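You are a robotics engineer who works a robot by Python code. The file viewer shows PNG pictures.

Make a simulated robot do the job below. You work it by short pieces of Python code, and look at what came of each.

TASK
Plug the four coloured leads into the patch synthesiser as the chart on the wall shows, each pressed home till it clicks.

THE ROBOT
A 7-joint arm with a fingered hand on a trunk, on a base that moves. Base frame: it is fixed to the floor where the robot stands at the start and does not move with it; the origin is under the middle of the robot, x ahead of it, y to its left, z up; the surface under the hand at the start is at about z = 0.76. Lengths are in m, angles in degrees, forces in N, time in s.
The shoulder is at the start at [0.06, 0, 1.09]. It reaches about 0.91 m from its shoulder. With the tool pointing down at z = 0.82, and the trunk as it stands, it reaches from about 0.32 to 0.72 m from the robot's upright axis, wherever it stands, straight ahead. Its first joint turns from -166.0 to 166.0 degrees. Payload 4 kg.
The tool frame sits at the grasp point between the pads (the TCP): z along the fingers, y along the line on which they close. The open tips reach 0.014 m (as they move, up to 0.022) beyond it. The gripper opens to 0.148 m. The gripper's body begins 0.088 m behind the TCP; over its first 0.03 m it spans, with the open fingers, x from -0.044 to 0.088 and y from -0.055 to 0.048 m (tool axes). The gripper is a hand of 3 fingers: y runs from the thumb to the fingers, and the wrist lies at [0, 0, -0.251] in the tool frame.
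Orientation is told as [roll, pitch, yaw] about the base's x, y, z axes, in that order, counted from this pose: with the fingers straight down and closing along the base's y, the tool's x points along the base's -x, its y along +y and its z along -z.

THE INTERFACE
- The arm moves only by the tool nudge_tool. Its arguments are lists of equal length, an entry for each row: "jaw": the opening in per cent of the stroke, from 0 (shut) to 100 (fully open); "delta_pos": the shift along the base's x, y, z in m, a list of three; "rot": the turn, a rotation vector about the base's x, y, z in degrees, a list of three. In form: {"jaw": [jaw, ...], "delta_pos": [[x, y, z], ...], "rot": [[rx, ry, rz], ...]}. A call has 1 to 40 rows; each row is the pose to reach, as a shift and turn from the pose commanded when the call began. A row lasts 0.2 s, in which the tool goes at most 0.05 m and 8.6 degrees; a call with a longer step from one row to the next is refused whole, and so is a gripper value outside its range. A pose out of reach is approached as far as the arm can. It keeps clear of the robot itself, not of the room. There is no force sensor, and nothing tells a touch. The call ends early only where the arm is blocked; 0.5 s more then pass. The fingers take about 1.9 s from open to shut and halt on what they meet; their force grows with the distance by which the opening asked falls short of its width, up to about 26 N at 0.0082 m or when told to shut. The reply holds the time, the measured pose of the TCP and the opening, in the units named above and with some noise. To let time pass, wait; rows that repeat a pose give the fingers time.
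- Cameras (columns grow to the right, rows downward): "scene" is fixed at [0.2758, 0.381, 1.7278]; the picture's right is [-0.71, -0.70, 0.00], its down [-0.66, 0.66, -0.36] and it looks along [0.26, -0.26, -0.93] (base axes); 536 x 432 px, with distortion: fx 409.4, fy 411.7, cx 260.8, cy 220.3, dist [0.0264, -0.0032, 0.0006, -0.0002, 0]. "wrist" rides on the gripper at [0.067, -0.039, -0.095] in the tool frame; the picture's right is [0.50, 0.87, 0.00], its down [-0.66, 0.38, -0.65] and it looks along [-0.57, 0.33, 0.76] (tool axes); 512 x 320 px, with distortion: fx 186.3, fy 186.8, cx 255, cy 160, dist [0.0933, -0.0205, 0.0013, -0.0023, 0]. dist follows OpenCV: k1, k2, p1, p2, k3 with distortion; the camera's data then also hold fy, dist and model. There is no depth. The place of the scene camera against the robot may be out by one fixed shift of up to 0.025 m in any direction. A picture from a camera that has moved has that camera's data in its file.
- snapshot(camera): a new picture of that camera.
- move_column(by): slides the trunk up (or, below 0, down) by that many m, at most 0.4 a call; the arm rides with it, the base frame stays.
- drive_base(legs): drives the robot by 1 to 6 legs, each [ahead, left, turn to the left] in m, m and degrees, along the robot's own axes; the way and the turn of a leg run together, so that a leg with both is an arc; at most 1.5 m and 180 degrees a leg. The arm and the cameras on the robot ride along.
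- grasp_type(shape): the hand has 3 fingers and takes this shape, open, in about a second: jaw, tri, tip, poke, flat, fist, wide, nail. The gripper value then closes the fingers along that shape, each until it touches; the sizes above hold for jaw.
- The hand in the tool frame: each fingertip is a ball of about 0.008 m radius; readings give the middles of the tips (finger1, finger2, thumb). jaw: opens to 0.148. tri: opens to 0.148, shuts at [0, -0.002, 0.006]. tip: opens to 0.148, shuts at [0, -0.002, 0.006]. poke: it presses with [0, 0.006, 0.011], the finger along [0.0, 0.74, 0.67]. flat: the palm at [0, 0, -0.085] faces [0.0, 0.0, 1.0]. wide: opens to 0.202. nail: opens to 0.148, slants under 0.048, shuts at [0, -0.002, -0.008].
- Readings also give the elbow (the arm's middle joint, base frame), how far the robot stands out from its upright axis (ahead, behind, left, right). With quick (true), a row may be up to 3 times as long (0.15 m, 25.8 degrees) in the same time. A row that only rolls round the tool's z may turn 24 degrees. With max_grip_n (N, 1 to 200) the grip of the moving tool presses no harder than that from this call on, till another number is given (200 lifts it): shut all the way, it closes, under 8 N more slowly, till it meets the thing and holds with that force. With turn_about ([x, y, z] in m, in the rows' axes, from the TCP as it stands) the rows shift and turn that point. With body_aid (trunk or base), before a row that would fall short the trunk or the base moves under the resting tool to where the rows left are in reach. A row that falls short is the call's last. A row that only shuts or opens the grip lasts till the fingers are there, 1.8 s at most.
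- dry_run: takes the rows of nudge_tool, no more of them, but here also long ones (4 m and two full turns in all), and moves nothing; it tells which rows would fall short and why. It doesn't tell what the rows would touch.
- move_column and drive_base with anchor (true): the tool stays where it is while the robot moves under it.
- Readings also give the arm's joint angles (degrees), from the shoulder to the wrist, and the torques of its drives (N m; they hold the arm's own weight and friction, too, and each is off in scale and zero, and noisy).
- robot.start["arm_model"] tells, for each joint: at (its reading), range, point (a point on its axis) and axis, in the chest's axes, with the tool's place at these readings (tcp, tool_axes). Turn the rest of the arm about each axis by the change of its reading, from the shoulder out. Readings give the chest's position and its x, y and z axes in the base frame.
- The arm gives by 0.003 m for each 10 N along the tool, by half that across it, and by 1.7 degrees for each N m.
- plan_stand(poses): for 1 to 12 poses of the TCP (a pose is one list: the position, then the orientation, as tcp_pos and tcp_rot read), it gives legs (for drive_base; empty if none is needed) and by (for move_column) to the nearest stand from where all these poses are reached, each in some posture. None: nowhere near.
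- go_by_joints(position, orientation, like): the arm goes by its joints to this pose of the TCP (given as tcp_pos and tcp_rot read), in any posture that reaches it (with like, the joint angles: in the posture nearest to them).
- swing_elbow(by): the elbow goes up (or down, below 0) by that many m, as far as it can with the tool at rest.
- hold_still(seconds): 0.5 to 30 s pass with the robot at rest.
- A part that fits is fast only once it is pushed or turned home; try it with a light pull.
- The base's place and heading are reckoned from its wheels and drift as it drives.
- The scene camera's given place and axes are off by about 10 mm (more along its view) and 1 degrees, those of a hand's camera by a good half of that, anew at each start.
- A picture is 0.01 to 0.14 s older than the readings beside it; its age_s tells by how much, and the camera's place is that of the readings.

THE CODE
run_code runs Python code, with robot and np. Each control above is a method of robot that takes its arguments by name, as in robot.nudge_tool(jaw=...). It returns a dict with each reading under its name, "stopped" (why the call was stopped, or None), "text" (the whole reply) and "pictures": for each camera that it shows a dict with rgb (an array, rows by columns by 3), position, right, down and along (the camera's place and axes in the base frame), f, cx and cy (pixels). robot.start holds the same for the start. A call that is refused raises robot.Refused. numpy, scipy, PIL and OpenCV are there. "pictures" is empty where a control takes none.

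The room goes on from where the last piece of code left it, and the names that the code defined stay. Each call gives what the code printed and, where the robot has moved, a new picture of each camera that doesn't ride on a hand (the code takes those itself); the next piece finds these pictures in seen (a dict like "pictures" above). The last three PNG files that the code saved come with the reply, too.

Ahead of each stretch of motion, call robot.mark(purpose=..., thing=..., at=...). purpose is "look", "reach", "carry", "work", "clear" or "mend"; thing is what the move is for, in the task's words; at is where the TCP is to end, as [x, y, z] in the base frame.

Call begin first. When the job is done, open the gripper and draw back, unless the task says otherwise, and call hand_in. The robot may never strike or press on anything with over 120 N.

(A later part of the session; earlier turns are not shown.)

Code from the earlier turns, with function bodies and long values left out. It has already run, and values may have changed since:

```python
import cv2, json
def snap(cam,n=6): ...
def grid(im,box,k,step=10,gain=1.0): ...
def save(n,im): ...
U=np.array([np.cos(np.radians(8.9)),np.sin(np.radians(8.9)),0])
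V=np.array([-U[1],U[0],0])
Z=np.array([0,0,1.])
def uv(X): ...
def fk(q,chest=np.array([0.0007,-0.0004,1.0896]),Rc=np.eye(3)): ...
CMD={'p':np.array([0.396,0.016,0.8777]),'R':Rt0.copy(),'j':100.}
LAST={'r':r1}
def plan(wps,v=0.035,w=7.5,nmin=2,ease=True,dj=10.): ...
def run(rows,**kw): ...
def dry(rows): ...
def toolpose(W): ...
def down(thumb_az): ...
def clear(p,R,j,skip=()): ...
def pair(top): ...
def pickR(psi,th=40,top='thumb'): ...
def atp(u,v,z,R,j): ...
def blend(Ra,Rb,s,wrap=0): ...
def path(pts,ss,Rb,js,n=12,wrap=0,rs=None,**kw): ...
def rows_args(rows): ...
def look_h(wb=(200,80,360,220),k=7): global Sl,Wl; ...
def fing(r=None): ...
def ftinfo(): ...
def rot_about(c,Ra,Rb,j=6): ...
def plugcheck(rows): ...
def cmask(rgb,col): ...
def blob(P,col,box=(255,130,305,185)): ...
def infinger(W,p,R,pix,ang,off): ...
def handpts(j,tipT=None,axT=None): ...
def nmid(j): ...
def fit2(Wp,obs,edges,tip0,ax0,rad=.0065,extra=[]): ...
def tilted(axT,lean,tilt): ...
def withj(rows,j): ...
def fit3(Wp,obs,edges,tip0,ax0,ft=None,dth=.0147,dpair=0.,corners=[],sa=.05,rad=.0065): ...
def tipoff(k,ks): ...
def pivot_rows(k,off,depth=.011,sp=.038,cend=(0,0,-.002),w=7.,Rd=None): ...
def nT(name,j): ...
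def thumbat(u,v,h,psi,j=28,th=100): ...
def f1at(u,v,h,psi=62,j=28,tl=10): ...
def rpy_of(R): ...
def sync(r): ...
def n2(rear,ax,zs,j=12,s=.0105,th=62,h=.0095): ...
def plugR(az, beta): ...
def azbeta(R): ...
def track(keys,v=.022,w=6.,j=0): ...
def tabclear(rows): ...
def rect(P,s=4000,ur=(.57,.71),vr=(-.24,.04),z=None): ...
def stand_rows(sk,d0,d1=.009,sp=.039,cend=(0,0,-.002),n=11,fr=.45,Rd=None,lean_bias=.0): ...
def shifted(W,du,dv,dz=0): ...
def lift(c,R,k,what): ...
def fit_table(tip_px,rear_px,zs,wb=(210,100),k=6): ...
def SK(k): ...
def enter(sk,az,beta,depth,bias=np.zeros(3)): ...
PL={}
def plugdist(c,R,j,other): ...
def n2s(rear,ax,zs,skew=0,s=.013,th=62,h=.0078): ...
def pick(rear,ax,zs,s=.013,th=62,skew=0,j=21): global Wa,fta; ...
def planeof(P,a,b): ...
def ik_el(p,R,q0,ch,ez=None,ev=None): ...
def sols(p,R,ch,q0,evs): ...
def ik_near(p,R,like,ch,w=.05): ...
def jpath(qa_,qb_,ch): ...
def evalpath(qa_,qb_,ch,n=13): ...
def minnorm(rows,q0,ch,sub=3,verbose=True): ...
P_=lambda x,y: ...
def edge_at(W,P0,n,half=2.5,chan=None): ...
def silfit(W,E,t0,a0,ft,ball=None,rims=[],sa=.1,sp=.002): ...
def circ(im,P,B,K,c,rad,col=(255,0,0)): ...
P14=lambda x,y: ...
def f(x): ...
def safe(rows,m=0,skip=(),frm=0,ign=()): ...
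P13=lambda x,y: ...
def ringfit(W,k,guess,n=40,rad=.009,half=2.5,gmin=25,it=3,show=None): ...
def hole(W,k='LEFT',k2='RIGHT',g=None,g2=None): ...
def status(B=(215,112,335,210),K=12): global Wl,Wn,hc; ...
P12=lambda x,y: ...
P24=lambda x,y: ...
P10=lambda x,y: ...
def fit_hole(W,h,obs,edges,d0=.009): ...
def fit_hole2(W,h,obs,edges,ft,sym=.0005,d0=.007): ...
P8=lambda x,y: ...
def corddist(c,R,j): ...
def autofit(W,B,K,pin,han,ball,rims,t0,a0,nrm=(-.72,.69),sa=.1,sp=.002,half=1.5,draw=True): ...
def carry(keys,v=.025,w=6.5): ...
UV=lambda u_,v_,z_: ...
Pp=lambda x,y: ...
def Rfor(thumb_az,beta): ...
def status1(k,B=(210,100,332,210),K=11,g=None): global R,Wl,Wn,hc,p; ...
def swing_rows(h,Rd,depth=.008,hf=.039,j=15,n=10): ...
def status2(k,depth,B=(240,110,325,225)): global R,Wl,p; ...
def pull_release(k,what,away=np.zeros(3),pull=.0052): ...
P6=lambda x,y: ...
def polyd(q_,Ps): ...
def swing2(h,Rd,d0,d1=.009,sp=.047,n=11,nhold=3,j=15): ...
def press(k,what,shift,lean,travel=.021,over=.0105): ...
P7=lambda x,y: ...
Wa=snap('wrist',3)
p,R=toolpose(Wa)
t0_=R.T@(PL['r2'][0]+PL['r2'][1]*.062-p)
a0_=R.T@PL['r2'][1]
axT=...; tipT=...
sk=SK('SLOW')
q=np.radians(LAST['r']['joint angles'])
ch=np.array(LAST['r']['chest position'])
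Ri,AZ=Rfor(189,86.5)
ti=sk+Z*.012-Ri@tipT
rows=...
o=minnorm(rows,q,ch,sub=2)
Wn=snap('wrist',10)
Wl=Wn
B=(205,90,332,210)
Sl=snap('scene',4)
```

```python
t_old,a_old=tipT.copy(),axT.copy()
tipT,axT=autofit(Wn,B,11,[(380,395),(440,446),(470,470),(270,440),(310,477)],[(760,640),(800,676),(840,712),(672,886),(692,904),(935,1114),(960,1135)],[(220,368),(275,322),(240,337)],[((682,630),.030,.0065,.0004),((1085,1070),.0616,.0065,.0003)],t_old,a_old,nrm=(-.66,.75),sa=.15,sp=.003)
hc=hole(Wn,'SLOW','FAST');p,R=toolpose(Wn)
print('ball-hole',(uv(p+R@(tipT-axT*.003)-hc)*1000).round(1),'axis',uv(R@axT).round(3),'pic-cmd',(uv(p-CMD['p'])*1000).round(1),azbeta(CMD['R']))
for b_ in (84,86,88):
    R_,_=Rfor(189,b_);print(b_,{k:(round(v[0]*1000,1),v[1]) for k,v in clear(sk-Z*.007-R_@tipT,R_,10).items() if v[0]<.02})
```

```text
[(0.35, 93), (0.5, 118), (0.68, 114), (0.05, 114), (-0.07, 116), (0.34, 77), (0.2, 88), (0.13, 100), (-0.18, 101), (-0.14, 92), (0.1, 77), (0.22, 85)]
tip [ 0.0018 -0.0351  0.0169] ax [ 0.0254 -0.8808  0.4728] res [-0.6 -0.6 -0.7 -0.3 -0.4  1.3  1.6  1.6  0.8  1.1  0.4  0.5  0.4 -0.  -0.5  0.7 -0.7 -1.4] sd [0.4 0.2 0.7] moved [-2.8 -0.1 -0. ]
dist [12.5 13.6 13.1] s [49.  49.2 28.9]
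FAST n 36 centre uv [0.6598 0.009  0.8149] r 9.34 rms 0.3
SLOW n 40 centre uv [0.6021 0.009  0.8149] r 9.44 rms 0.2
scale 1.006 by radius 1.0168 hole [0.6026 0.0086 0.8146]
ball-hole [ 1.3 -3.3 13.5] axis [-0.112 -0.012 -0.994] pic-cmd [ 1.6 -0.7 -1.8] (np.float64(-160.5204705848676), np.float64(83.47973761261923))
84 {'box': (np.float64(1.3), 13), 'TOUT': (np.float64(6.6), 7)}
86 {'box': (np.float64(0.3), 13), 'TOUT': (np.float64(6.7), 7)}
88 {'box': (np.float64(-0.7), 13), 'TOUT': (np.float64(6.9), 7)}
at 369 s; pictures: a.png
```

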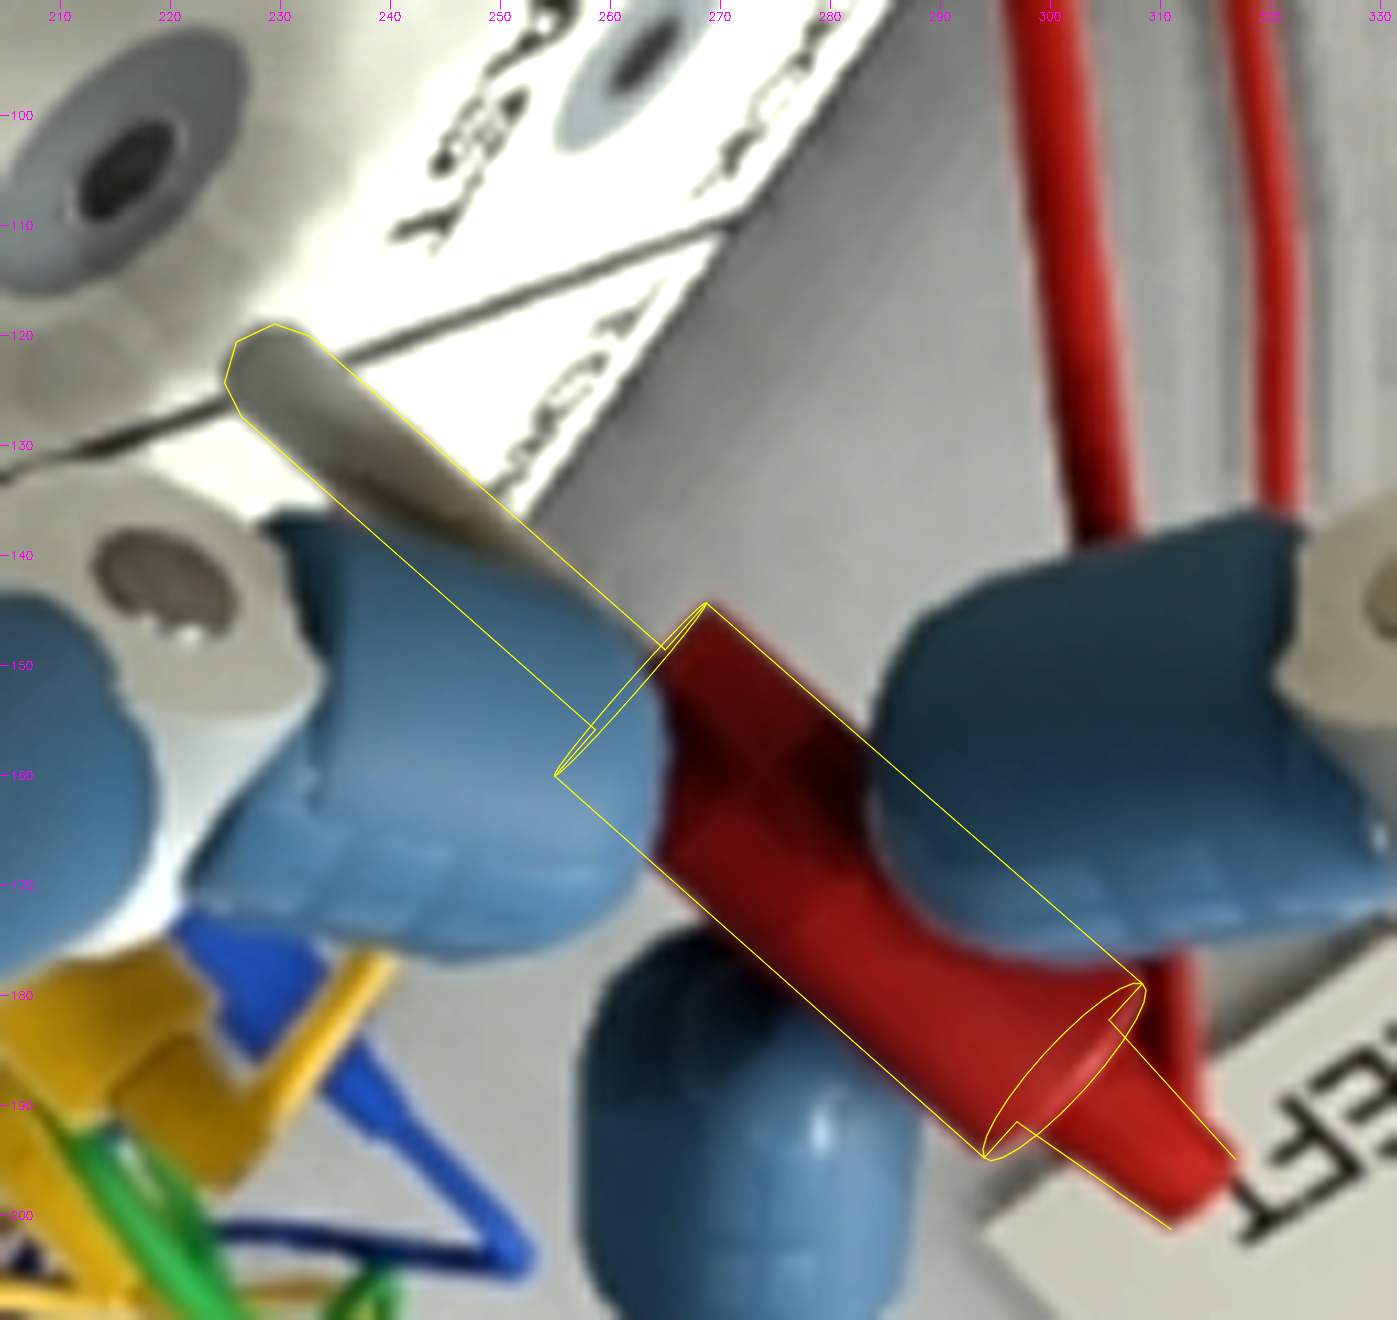

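```python
tipT=tipT+np.array([-.0003,0,.0005]);ballT=tipT-axT*.003
def redc(W):
    a=W['rgb'][140:205,262:312].astype(float);m=np.clip((a[...,0]-a[...,1:].max(2))/(a.sum(2)+30)*6-.6,0,1);m[:25,30:]=0;yy,xx=np.indices(m.shape);return np.array([(m*xx).sum(),(m*yy).sum()])/m.sum()
rc0=redc(Wn)
cur_=p+R@ballT-hc;p0_=CMD['p'].copy();R_=CMD['R'];aW=R_@axT;hz=aW*[1,1,0]/-aW[2]
d_=-cur_+Z*.0054-hz*.002
rows=[(p0_+d_*np.array([.75,.75,.5]),R_,0),(p0_+d_,R_,0)]
robot.mark(purpose='work',thing='red plug into CLOCK SLOW',at=[float(x) for x in p0_-cur_-Z*.003])
r=run(rows);fing()
status1('SLOW',B=(205,100,335,210));save('c.png',grid(Wn['rgb'],(205,100,335,210),8,gain=1.6))
cur_=p+R@ballT-hc;print('plug moved px',(redc(Wn)-rc0).round(2))
if np.linalg.norm(redc(Wn)-rc0)<.8 and np.linalg.norm(cur_[:2])<.0025:
    p0_=CMD['p'].copy()
    rows=[(p0_-cur_+Z*h-hz*min(h,.002)*.7,R_,0) for h in (.0038,.0012,-.0012,-.0031)]
    safe([(a,b,10) for a,b,_ in rows],1)
    hk=hc.copy();pk=p-CMD['p']
    r=run(rows);fing();status1('SLOW',B=(205,100,335,210));print('plug moved px',(redc(Wn)-rc0).round(2))
```

```text
t 370.0 stop None tcp [0.5986 0.1018 0.8568] err mm [ 0.8 -1.1 -0.8] rot err [ 0.4  0.2 -0. ] w 0.0161
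  tips [[0.0128, 0.007, -0.0088], [-0.0129, 0.0071, -0.0077], [-0.0003, -0.0159, -0.0082]] 
  q [-24.5, 21.8, -8.1, 133.7, 20.1, -30.9, -10.0] tq [-0.23, -11.52, -1.03, -4.26, -0.02, -0.95, -0.04] elbow [0.224, 0.0593, 1.2809] chest [0.0195, -0.0023, 0.9782]
t 370.0 w 0.0161 r [14.6 14.7 15.9] z [-8.8 -7.7 -8.2] y [7.  7.1]
SLOW n 36 centre uv [0.6014 0.0099 0.8149] r 9.54 rms 0.2
hole [0.6015 0.0098 0.8149] ball-hole [-1.1  0.4  5.6] pic-cmd [-0.7  0.9 -1.3]
plug moved px [-0.45 -0.12]
rows 4 {'table': (55, 3, 15), 'back': (132, 0, 1), 'right': (230, 3, 9), 'box': (4, 3, 13), 'FIN': (81, 3, 7), 'TIN': (48, 3, 7), 'LEFT': (171, 3, 9), 'EIN': (126, 3, 9), 'FOUT': (57, 3, 9), 'EOUT': (105, 3, 9), 'TOUT': (10, 3, 7)}
t 371.1 stop None tcp [0.5986 0.1034 0.8476] err mm [-0.1  0.8 -1.3] rot err [ 0.4  0.2 -0. ] w 0.016
  tips [[0.0128, 0.007, -0.0088], [-0.0129, 0.0071, -0.0077], [-0.0003, -0.0159, -0.0082]] 
  q [-24.0, 23.4, -7.7, 133.6, 19.3, -32.2, -9.0] tq [0.18, -11.99, -0.65, -4.06, -0.18, -0.98, -0.07] elbow [0.2323, 0.0617, 1.2717] chest [0.0195, -0.0024, 0.9782]
t 371.1 w 0.016 r [14.6 14.7 15.9] z [-8.8 -7.7 -8.2] y [7.  7.1]
SLOW n 27 centre uv [0.6033 0.0084 0.8149] r 9.64 rms 0.4
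hole [0.6029 0.0087 0.8151] ball-hole [-0.3  0.6 -3.2] pic-cmd [ 0.6  0.4 -1.1]
plug moved px [-0.63  0.06]
at 371 s; pictures: scene, c.png, a.png, b.png
```

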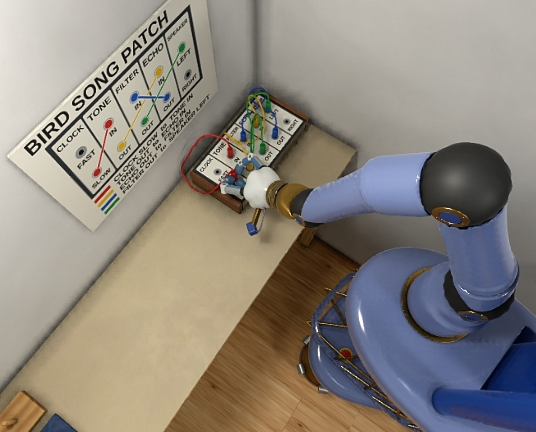

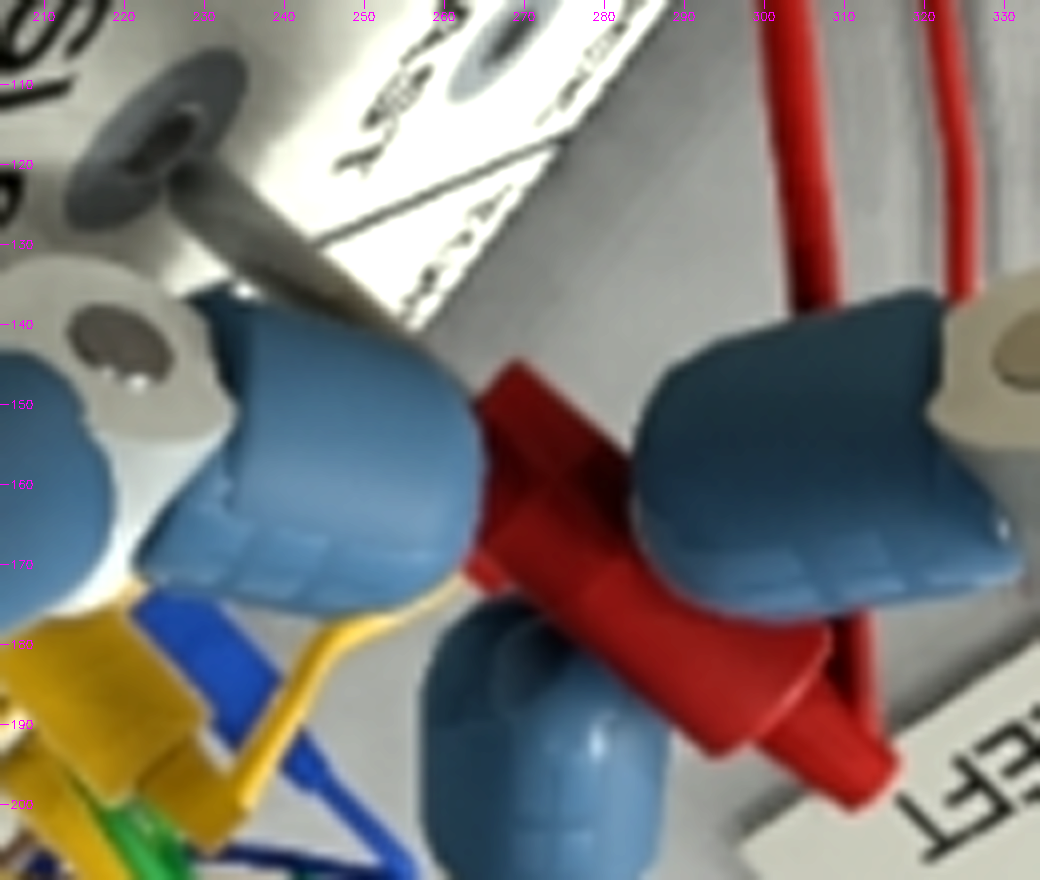

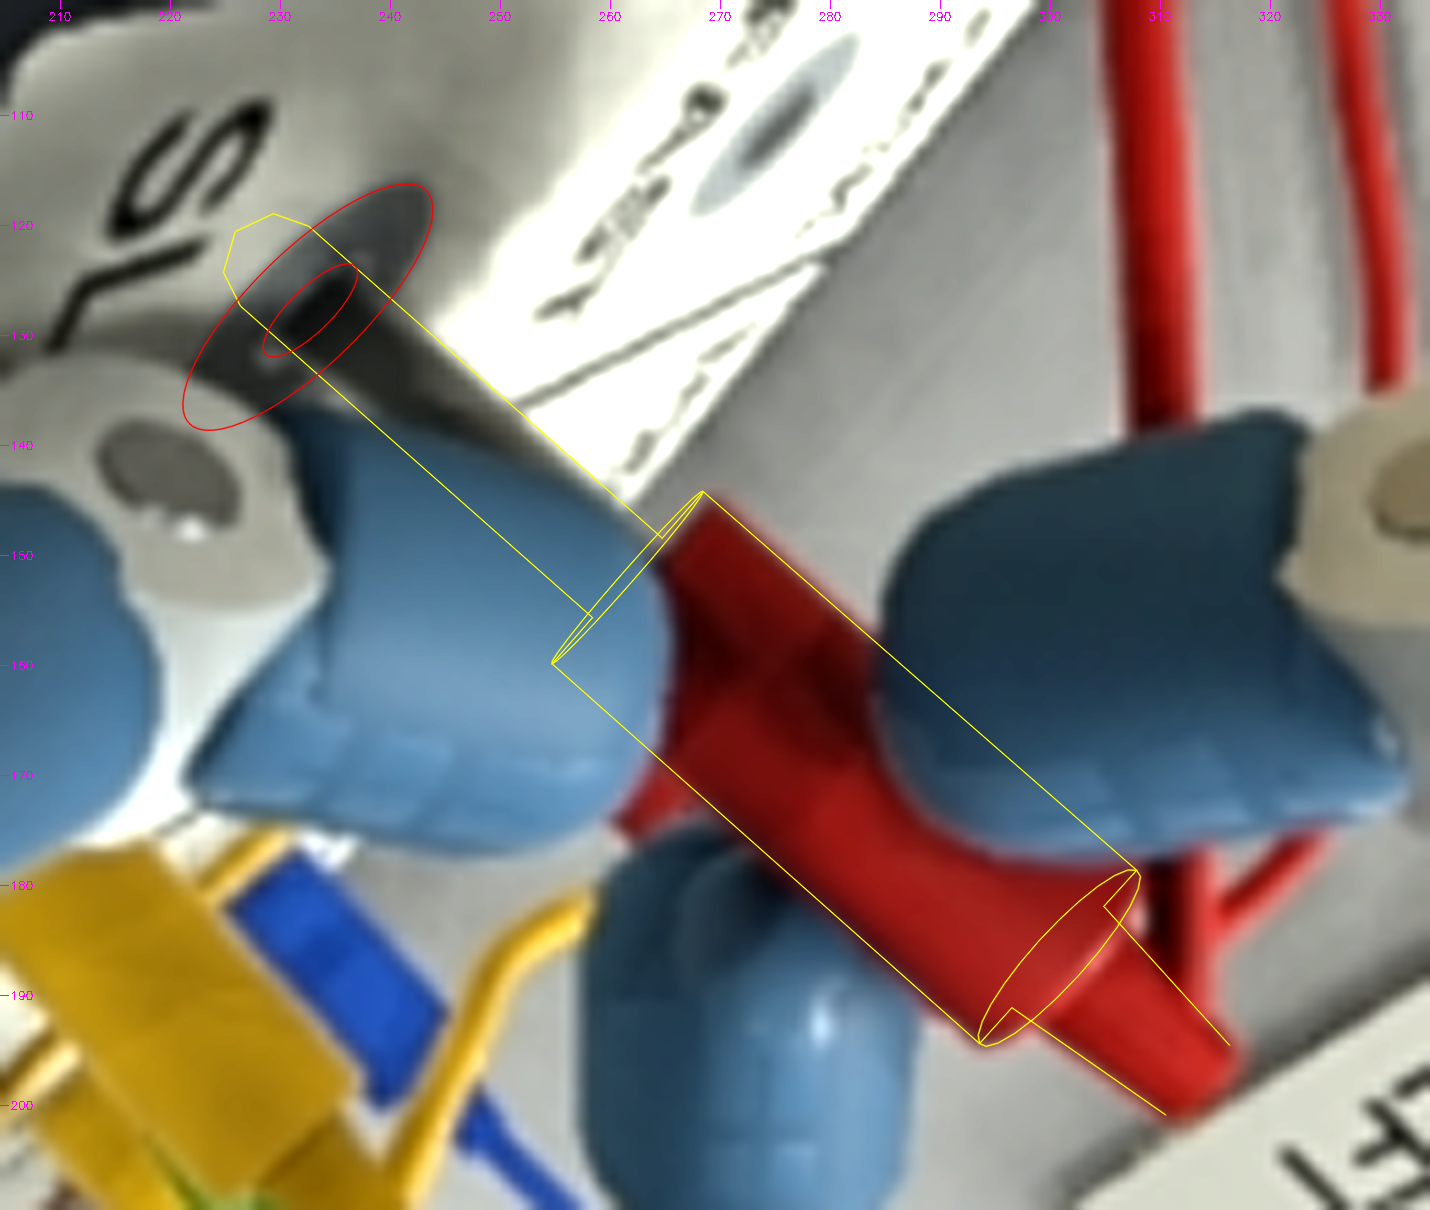

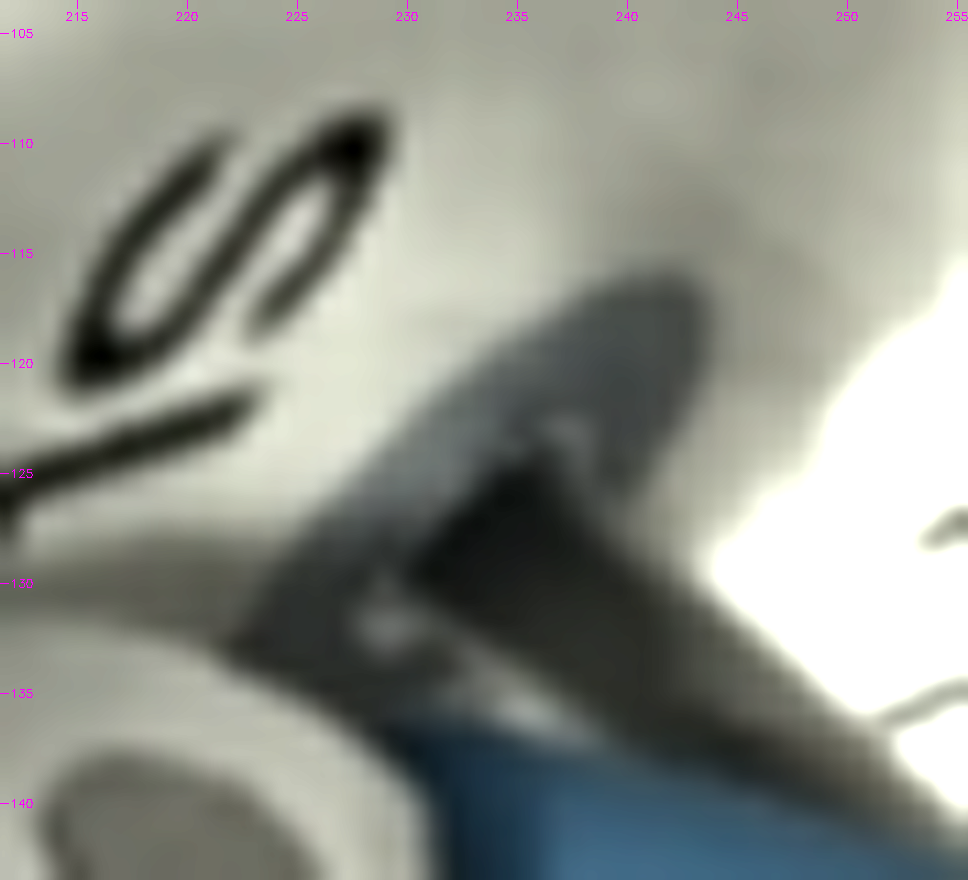

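```python
sk=hc-(p-CMD['p'])*.6
rows=swing2(sk,down(189),.006,d1=.0095,sp=.0485,n=12,nhold=3)
print([{k:round(v[0]*1000) for k,v in clear(a,b,max(j,10)).items() if v[0]<.02} for a,b,j in rows]);dry(rows)
pl=(sk+Z*.053,-Z);print([plugdist(a,b,max(j,9),pl) for a,b,j in rows])
q=np.radians(LAST['r']['joint angles']);ch=np.array(LAST['r']['chest position']);o=minnorm(rows,q,ch);dq=np.degrees(np.abs(np.diff([a for a,b in o],axis=0)).max(0));print(dq.round(1))
safe([(a,b,max(j,10)) for a,b,j in rows],3);assert dq.max()<20 and min(b[1] for a,b in o)>-.15
robot.mark(purpose='reach',thing='red plug standing in CLOCK SLOW: grip it from above',at=[float(x) for x in rows[-1][0]])
r=run(rows);fing();status2('SLOW',.009)
```

```text
err [-0.1  0.2  0.2]
[{'box': 5, 'TOUT': 10}, {'box': 6, 'TOUT': 9}, {'box': 8, 'TOUT': 8}, {'box': 12, 'TOUT': 8}, {'box': 15, 'TOUT': 7}, {'box': 18, 'TOUT': 7}, {'TOUT': 7}, {'TOUT': 8}, {'TOUT': 9}, {'TOUT': 10}, {'TOUT': 11}, {'TOUT': 11}]
every row is in reach
fingertips at the last pose, as now bent (base frame): [[0.599, 0.115, 0.854], [0.603, 0.09, 0.853], [0.578, 0.098, 0.854]]
[np.float64(-3.6), np.float64(-2.3), np.float64(-1.9), np.float64(-1.3), np.float64(0.2), np.float64(1.8), np.float64(2.8), np.float64(3.2), np.float64(3.6), np.float64(4.1), np.float64(4.5), np.float64(4.6)]
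   [-25.  23.  -9. 133.  21. -29. -11.] [0.236 0.025 1.275]
   [-33.  21. -21. 124.  28.  -3. -19.] [0.224 0.037 1.28 ]
   [-40.  26. -32. 110.  24.  25. -15.] [0.241 0.06  1.266]
   [-35.  35. -32.  94.  22.  50. -13.] [0.281 0.063 1.238]
   [-32.  40. -31.  84.  22.  62. -13.] [0.305 0.061 1.218]
[ 5.6  3.3  7.3  6.2  3.  10.   3.5]
rows 12 {'table': (57, 0, 15), 'back': (99, 11, 18), 'right': (224, 11, 9), 'box': (5, 0, 13), 'FIN': (50, 11, 9), 'TIN': (22, 11, 8), 'LEFT': (149, 11, 9), 'EIN': (98, 11, 9), 'FOUT': (52, 8, 9), 'EOUT': (99, 11, 9), 'TOUT': (7, 5, 7)}
t 374.0 stop None tcp [0.5942 0.102  0.8456] err mm [ 0.2  0.4 -0.7] rot err [-0.1  0.4 -0.4] w 0.0221
  tips [[0.0173, 0.0096, -0.0084], [-0.0175, 0.0101, -0.0078], [0.0003, -0.0189, -0.0085]] 
  q [-34.0, 40.5, -34.9, 84.3, 24.8, 63.2, -14.5] tq [0.43, -15.5, -3.15, -5.64, 0.0, -0.01, -0.03] elbow [0.2926, 0.1137, 1.2144] chest [0.02, -0.0023, 0.978]
t 374.0 w 0.0221 r [19.8 20.2 18.9] z [-8.4 -7.8 -8.5] y [ 9.6 10.1]
pic-cmd [-0.4 -0.8 -0.9] tcp-hole [-0.7 -1.1 30.3]
at 374 s; pictures: scene, a.png, b.png
```

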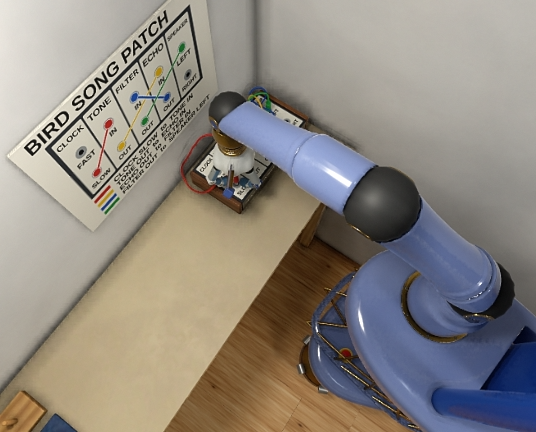

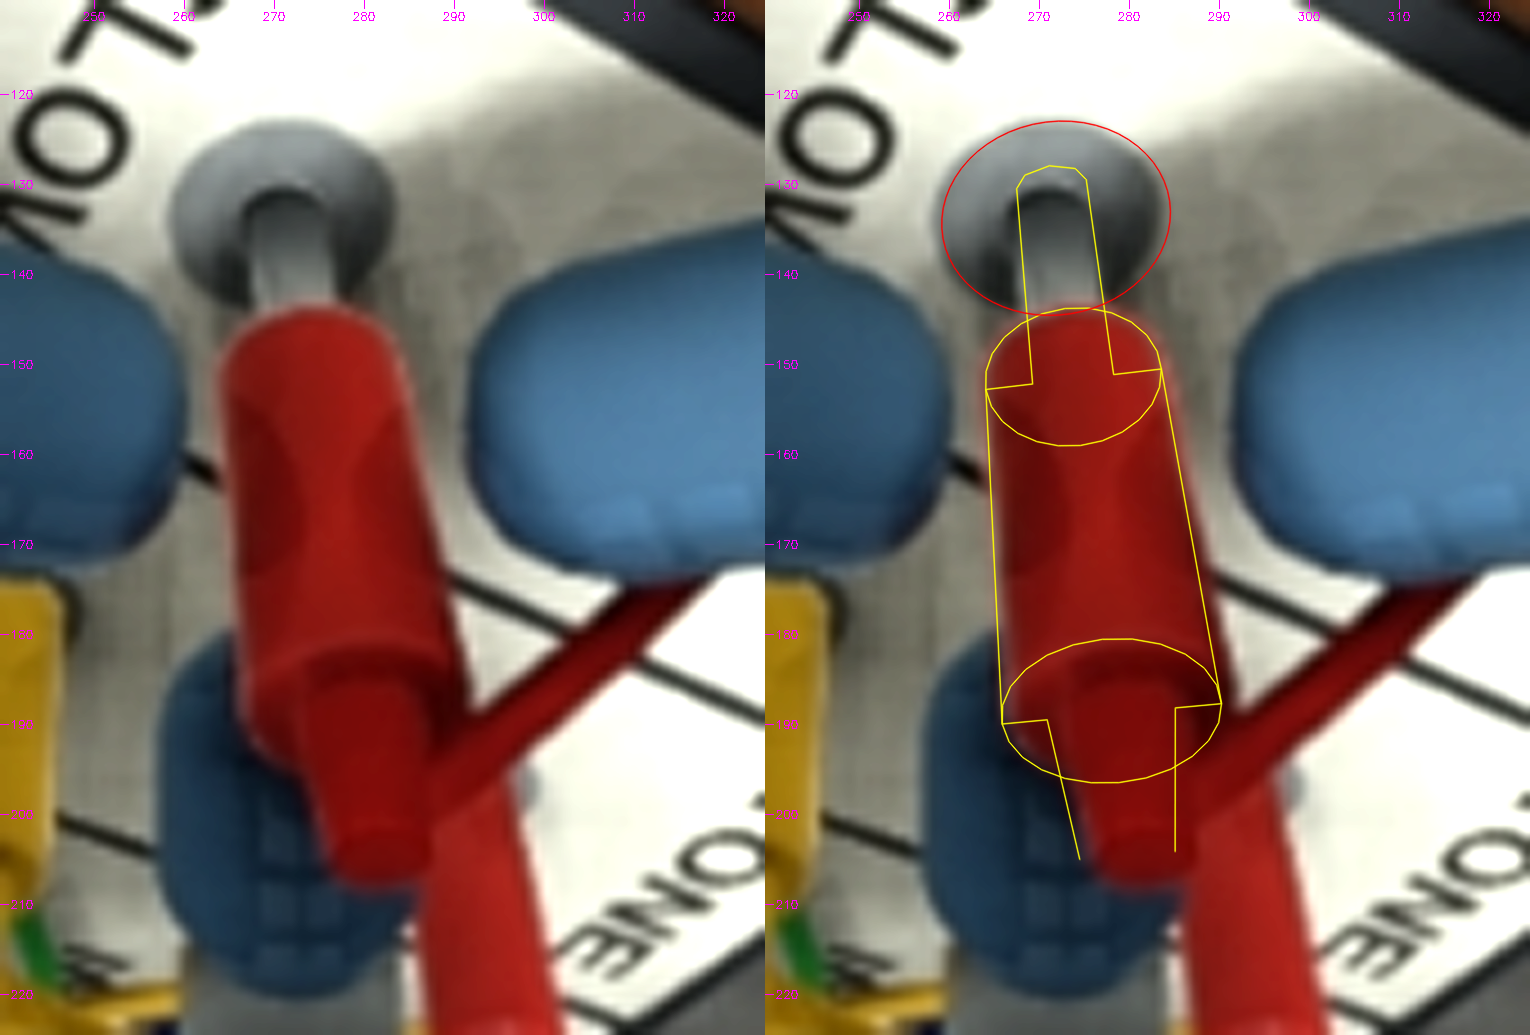

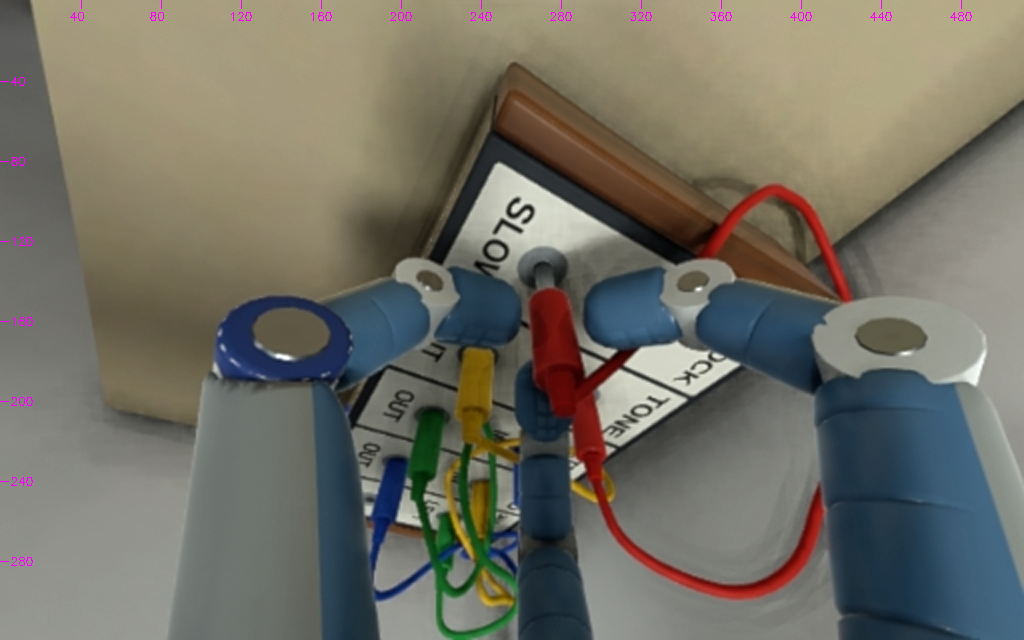

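```python
c_,r_,_=ringfit(Wl,'SLOW',np.r_[hc[:2],.8149],rad=.0096);hc=c_
d_=(hc-p)*[1,1,0];print((uv(d_)*1000).round(1))
press('SLOW','red plug: press home in CLOCK SLOW',d_*.8,(U*.9+V*.44)*.001,travel=.021,over=.012)
status2('SLOW',.030)
```

```text
SLOW n 33 centre uv [0.6023 0.0083 0.8149] r 9.5 rms 0.2
[0.1 0.7 0. ]
t 374.6 stop None tcp [0.5952 0.1029 0.8458] err mm [ 0.4  0.2 -0.5] rot err [-0.1  0.4 -0.4] w 0.011
  tips [[0.0112, 0.0066, -0.0082], [-0.0121, 0.0076, -0.0063], [0.0002, -0.0138, -0.0085]] 
  q [-34.0, 40.7, -34.8, 84.0, 24.8, 63.3, -14.4] tq [-0.16, -16.39, -3.45, -5.45, 0.04, -0.08, -0.06] elbow [0.2935, 0.1175, 1.2116] chest [0.0201, -0.0023, 0.978]
t 374.6 w 0.011 r [13.  14.3 13.8] z [-8.2 -6.3 -8.5] y [6.6 7.6]
t 376.2 stop None tcp [0.5946 0.1019 0.8231] err mm [ 0.6 -0.3 10.6] rot err [ 0.2 -0.1 -0.2] w 0.0103
  tips [[0.0104, 0.005, -0.0094], [-0.0106, 0.0053, -0.0088], [-0.0006, -0.012, -0.0098]] 
  q [-33.4, 42.4, -33.6, 85.6, 25.8, 59.8, -15.2] tq [1.36, -5.24, -1.59, 0.94, -0.43, -0.83, -0.08] elbow [0.2978, 0.1181, 1.2079] chest [0.0182, -0.0029, 0.978]
t 376.2 w 0.0103 r [11.5 11.9 12. ] z [-9.4 -8.8 -9.8] y [5.  5.3]
expected home 0.8245
pic-cmd [ 0.1 -0.6  9. ] tcp-hole [0.4 0.1 6.5]
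at 376 s; pictures: scene, a.png, b.png
```

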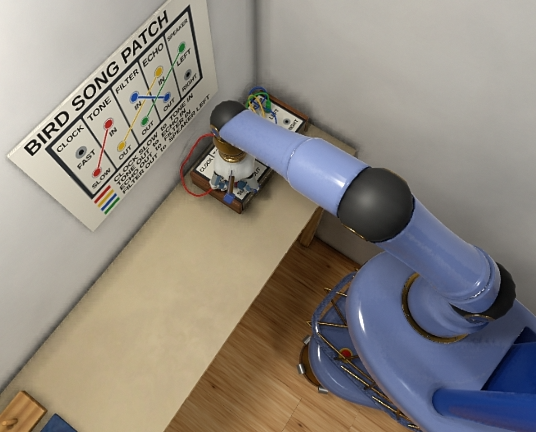

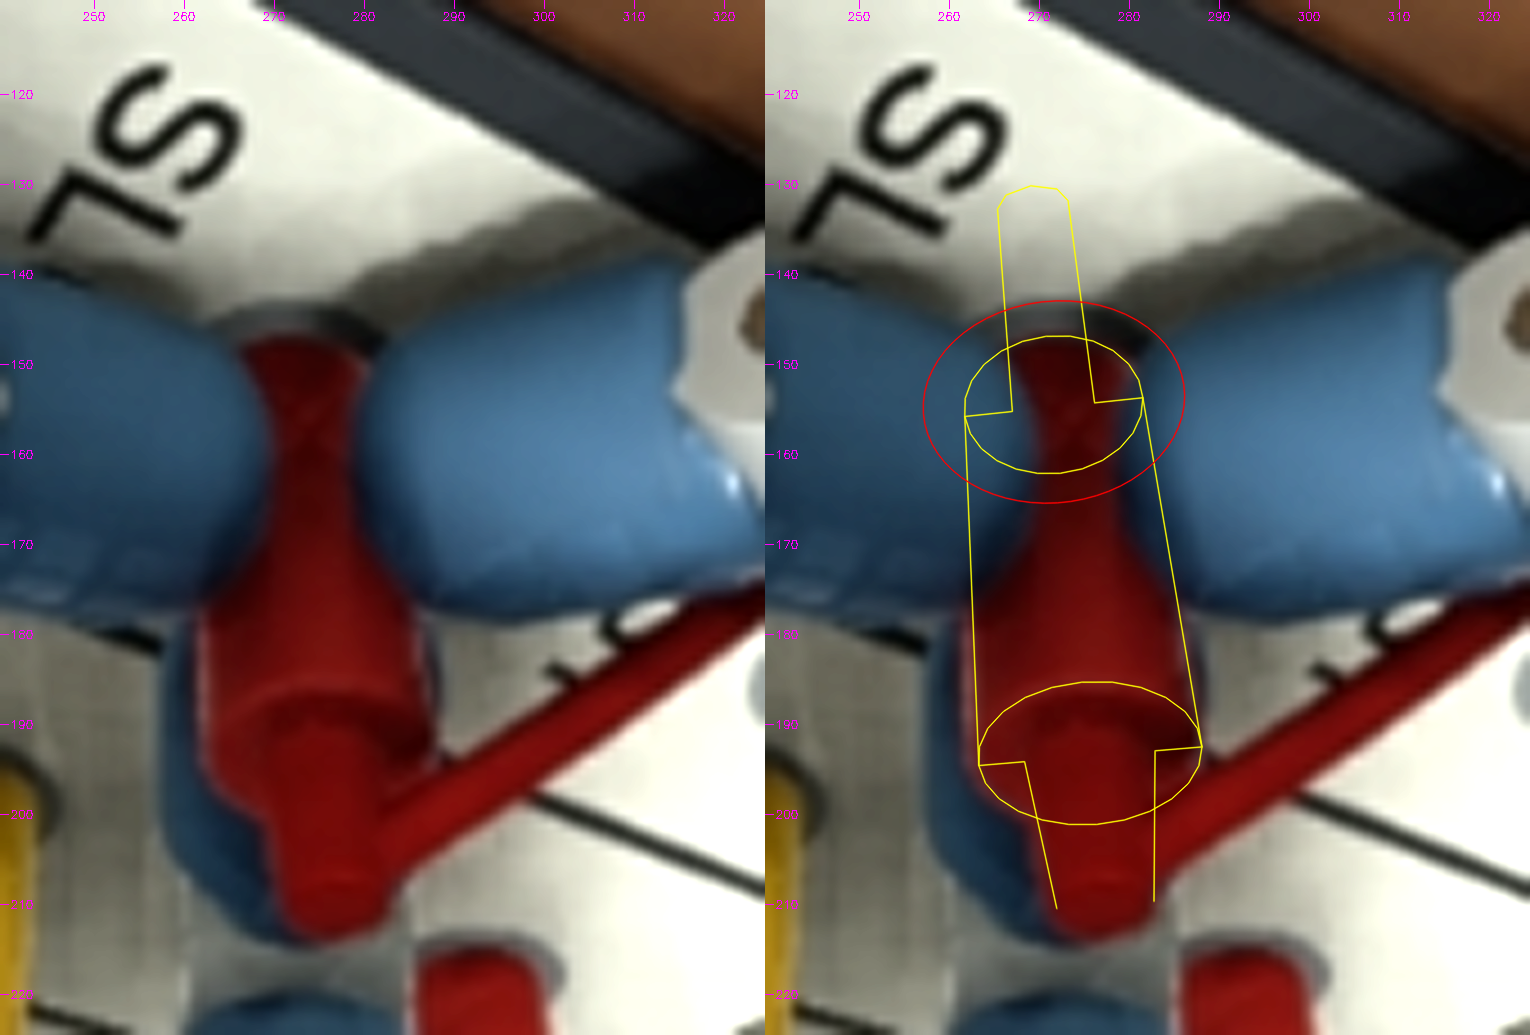

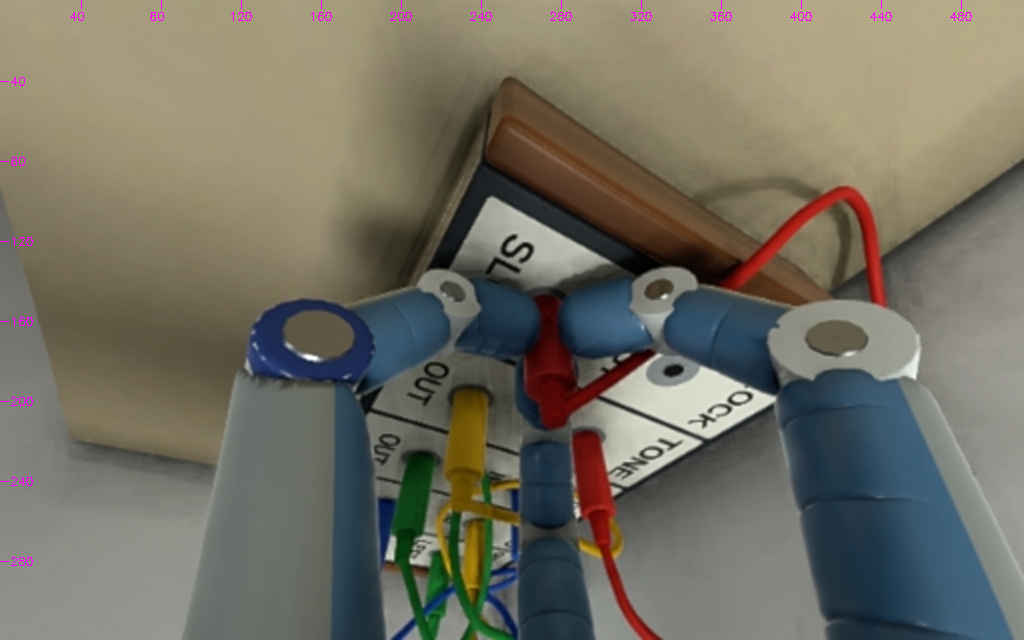

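```python
ok=pull_release('SLOW','red plug in CLOCK SLOW',away=-U*.016+V*.008)
print(ok)
W=snap('wrist',4);save('w.png',cv2.resize(W['rgb'],None,fx=2,fy=2,interpolation=cv2.INTER_CUBIC))
print(uv(CMD['p']),CMD['j'])
```

```text
t 377.1 stop None tcp [0.5935 0.1022 0.8248] err mm [-0.5  0.  -3.5] rot err [ 0.2  0.2 -0.3] w 0.0079
  tips [[0.0099, 0.0047, -0.0075], [-0.0103, 0.0058, -0.0077], [-0.0001, -0.0123, -0.0078]] 
  q [-33.4, 41.9, -33.6, 85.6, 25.3, 60.4, -14.9] tq [1.58, -19.58, -5.54, -6.59, -0.62, -0.22, -0.09] elbow [0.3002, 0.1154, 1.2087] chest [0.0209, -0.0015, 0.9787]
t 377.1 w 0.0079 r [11.  11.8 12.3] z [-7.5 -7.7 -7.8] y [4.7 5.8]
rose mm 1.7
rows 7 {'table': (64, 0, 0), 'back': (99, 0, 18), 'right': (224, 3, 9), 'box': (10, 0, 0), 'FIN': (44, 1, 9), 'TIN': (12, 0, 9), 'LEFT': (147, 1, 9), 'EIN': (94, 1, 9), 'FOUT': (46, 1, 9), 'EOUT': (95, 1, 9), 'TOUT': (11, 2, 7)}
t 378.9 stop None tcp [0.5773 0.107  0.8915] err mm [ 0.4 -0.6 -0.1] rot err [ 0.2  0.1 -0.3] w 0.0299
  tips [[0.0208, 0.0119, -0.0082], [-0.02, 0.012, -0.0077], [0.0003, -0.023, -0.0085]] 
  q [-36.2, 34.7, -35.4, 85.1, 21.1, 67.0, -11.5] tq [0.55, -14.79, -2.86, -6.0, 0.0, 0.08, -0.03] elbow [0.2678, 0.1072, 1.2379] chest [0.0206, -0.0017, 0.9791]
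True
[0.5866 0.017  0.8916] 21
at 379 s; pictures: scene, c.png, w.png
```

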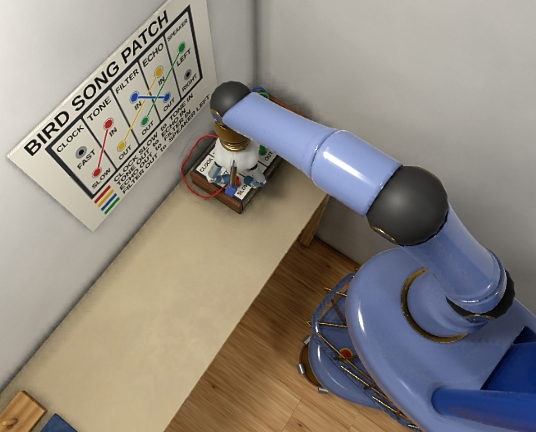

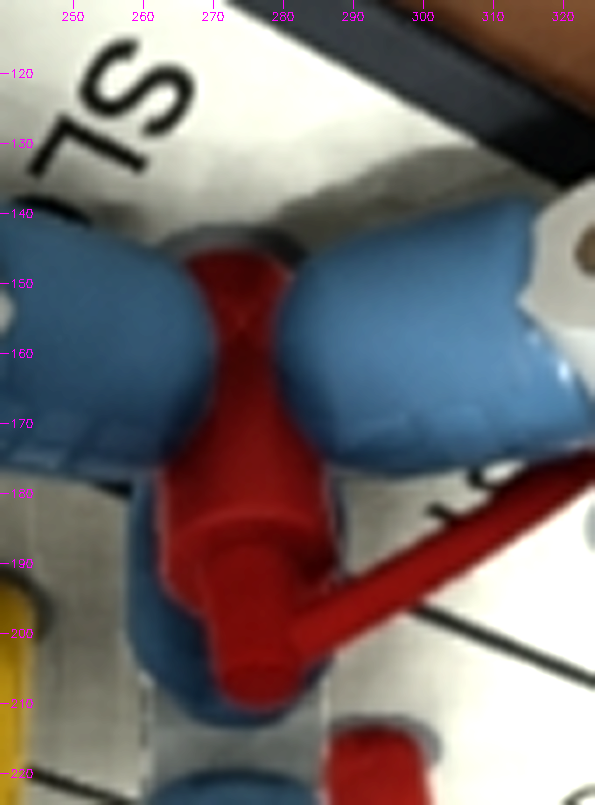

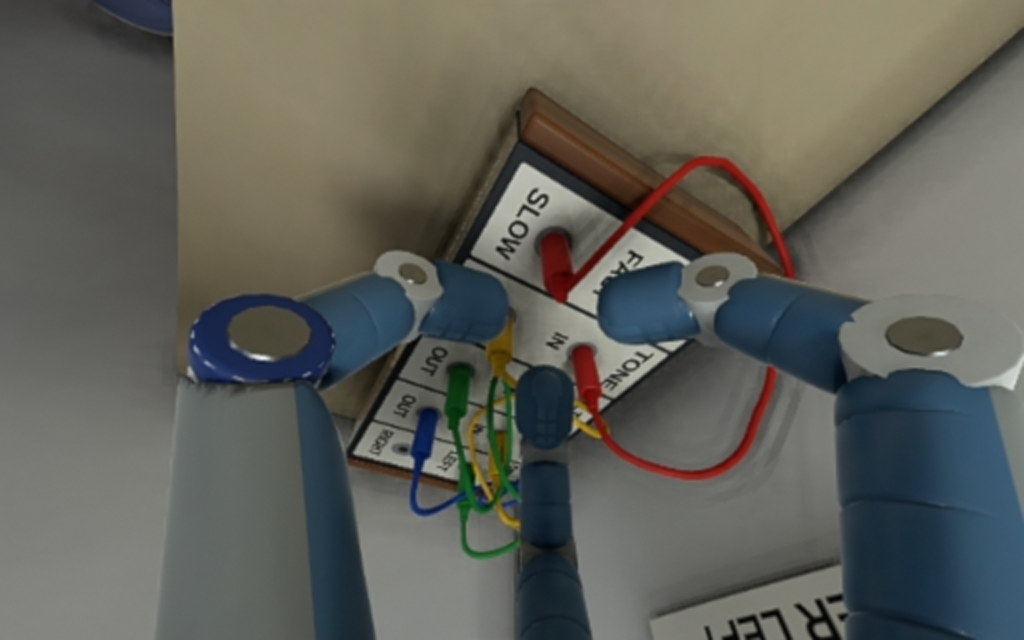

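```python
r=LAST['r']
S=seen['scene']
def pj(P,p):
    d=np.array(p)-np.array(P['position']);z=d@np.array(P['along'])
    return np.array([P['cx']+P['f']*(d@np.array(P['right']))/z,P['cy']+P['f']*(d@np.array(P['down']))/z])
rows=plan([(UV(.565,.07,.925),down(189),35),(UV(.50,.24,.96),down(189),100)],v=.04,dj=11)
safe(rows,10)
print(len(rows))
dry(rows)
```

```text
rows 10 {'table': (139, 0, 0), 'back': (120, 0, 18), 'right': (242, 0, 9), 'box': (84, 0, 0), 'SLOW': (34, 0, 6), 'FIN': (100, 0, 7), 'TIN': (69, 0, 7), 'LEFT': (187, 0, 9), 'EIN': (142, 0, 9), 'FOUT': (86, 0, 7), 'EOUT': (134, 0, 7), 'TOUT': (49, 0, 7)}
10
every row is in reach
fingertips at the last pose, as now bent (base frame): [[0.466, 0.335, 0.967], [0.472, 0.296, 0.967], [0.434, 0.31, 0.967]]
(p, R, like, ch, w=0.05)
at 379 s; pictures: scene
```

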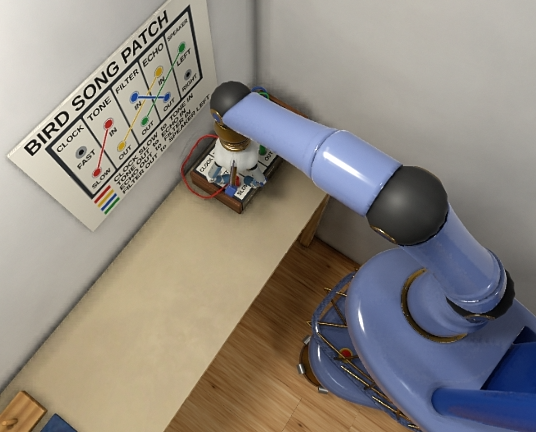

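```python
q0=np.radians(r['joint angles']);ch=np.array(r['chest position'])
out=minnorm(rows,q0,ch)
p_,R_,pts,_=fk(out[-1][0],ch)
print(pts.round(3));print([pj(S,p).round() for p in list(pts)+[p_]])
```

```text
[-38.  33. -36.  86.  20.  67. -10.] [0.273 0.07  1.244]
   [-49.  28. -36.  87.  17.  71.   1.] [0.234 0.088 1.263]
   [-58.  27. -35.  85.  16.  73.  12.] [0.21  0.106 1.267]
   [-64.  27. -34.  83.  16.  74.  20.] [0.201 0.123 1.264]
   [-64.  27. -34.  83.  16.  74.  20.] [0.201 0.123 1.264]
[[ 0.081 -0.002  0.817]
 [ 0.081 -0.002  0.979]
 [ 0.101  0.04   1.069]
 [ 0.18   0.152  1.264]
 [ 0.271  0.213  1.27 ]
 [ 0.457  0.314  1.211]
 [ 0.457  0.314  1.141]]
[array([447., 314.]), array([485., 301.]), array([488., 300.]), array([462., 291.]), array([367., 272.]), array([199., 239.]), array([206., 254.]), array([218., 282.])]
at 379 s; pictures: none, as the robot has not moved
```

```python
robot.mark(purpose='clear',thing='hand clear of the patch synthesiser',at=[float(x) for x in rows[-1][0]])
r=run(rows)
S=snap('scene',10);save('s.png',grid(S['rgb'],(170,70,320,225),6,gain=1.3))
W=snap('wrist',6);save('w.png',cv2.resize(W['rgb'],None,fx=2,fy=2,interpolation=cv2.INTER_CUBIC))
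```

```text
t 381.3 stop None tcp [0.456  0.3146 0.9596] err mm [-0.8  0.1 -0.4] rot err [ 0.2  0.1 -0.4] w 0.1087
  tips [[0.056, 0.0321, 0.0067], [-0.0556, 0.0315, 0.0072], [0.0, -0.0645, 0.0062]] 
  q [-64.7, 27.9, -35.8, 82.6, 16.7, 74.9, 18.9] tq [-0.08, -14.04, -2.29, -5.85, 0.03, -0.1, -0.11] elbow [0.1801, 0.1548, 1.2637] chest [0.0205, -0.0017, 0.9792]
at 382 s; pictures: scene, s.png, w.png
```

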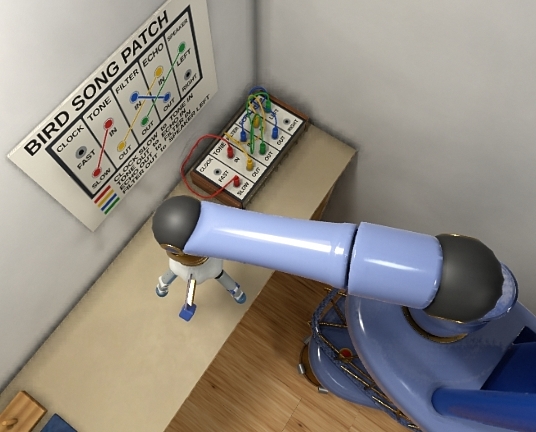

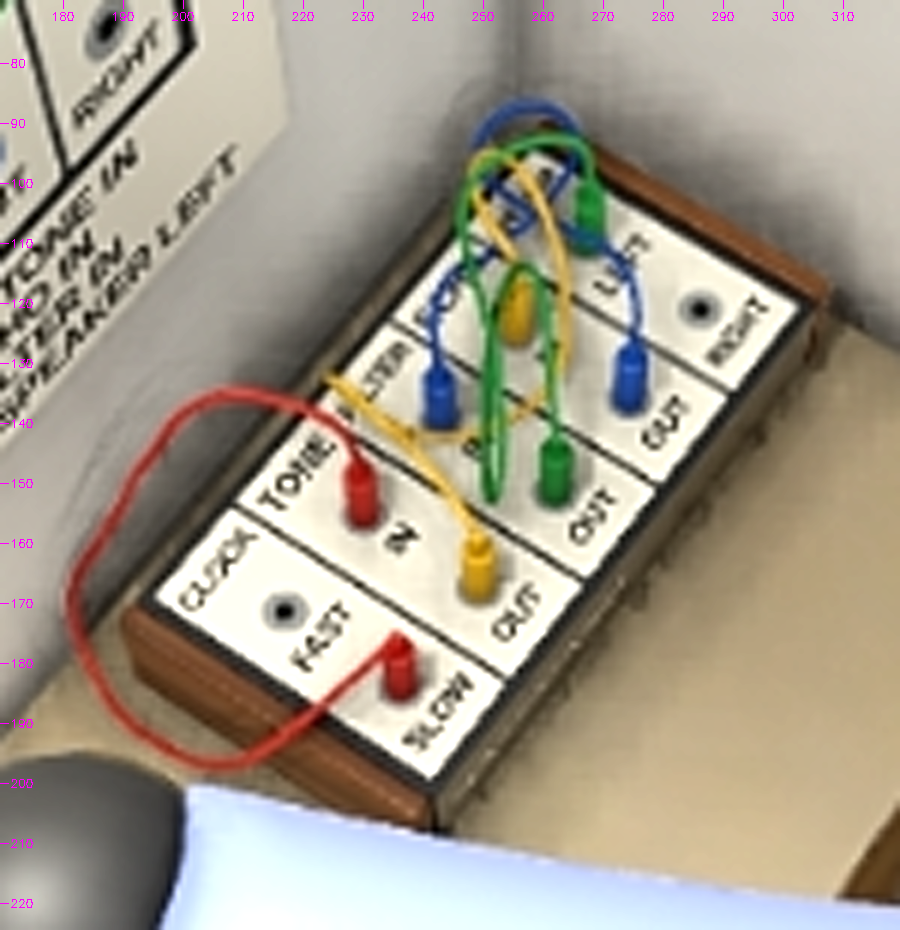

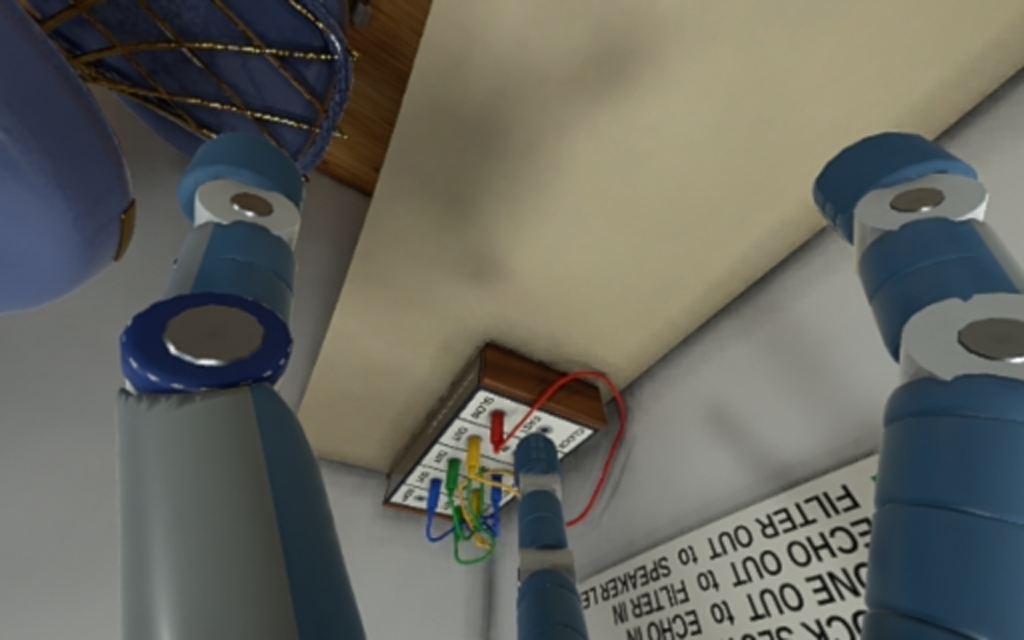

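```python
S=snap('scene',12);S0=robot.start['pictures']['scene']
a=np.hstack([S0['rgb'],S['rgb']]);save('cmp.png',cv2.resize(a,None,fx=1.5,fy=1.5,interpolation=cv2.INTER_CUBIC))
save('chart.png',grid(S['rgb'],(0,0,225,235),4,step=50,gain=1.2))
W=snap('wrist',14);save('wz.png',grid(W['rgb'],(185,165,320,290),7,gain=1.5))
```

```text
at 382 s; pictures: cmp.png, chart.png, wz.png
```

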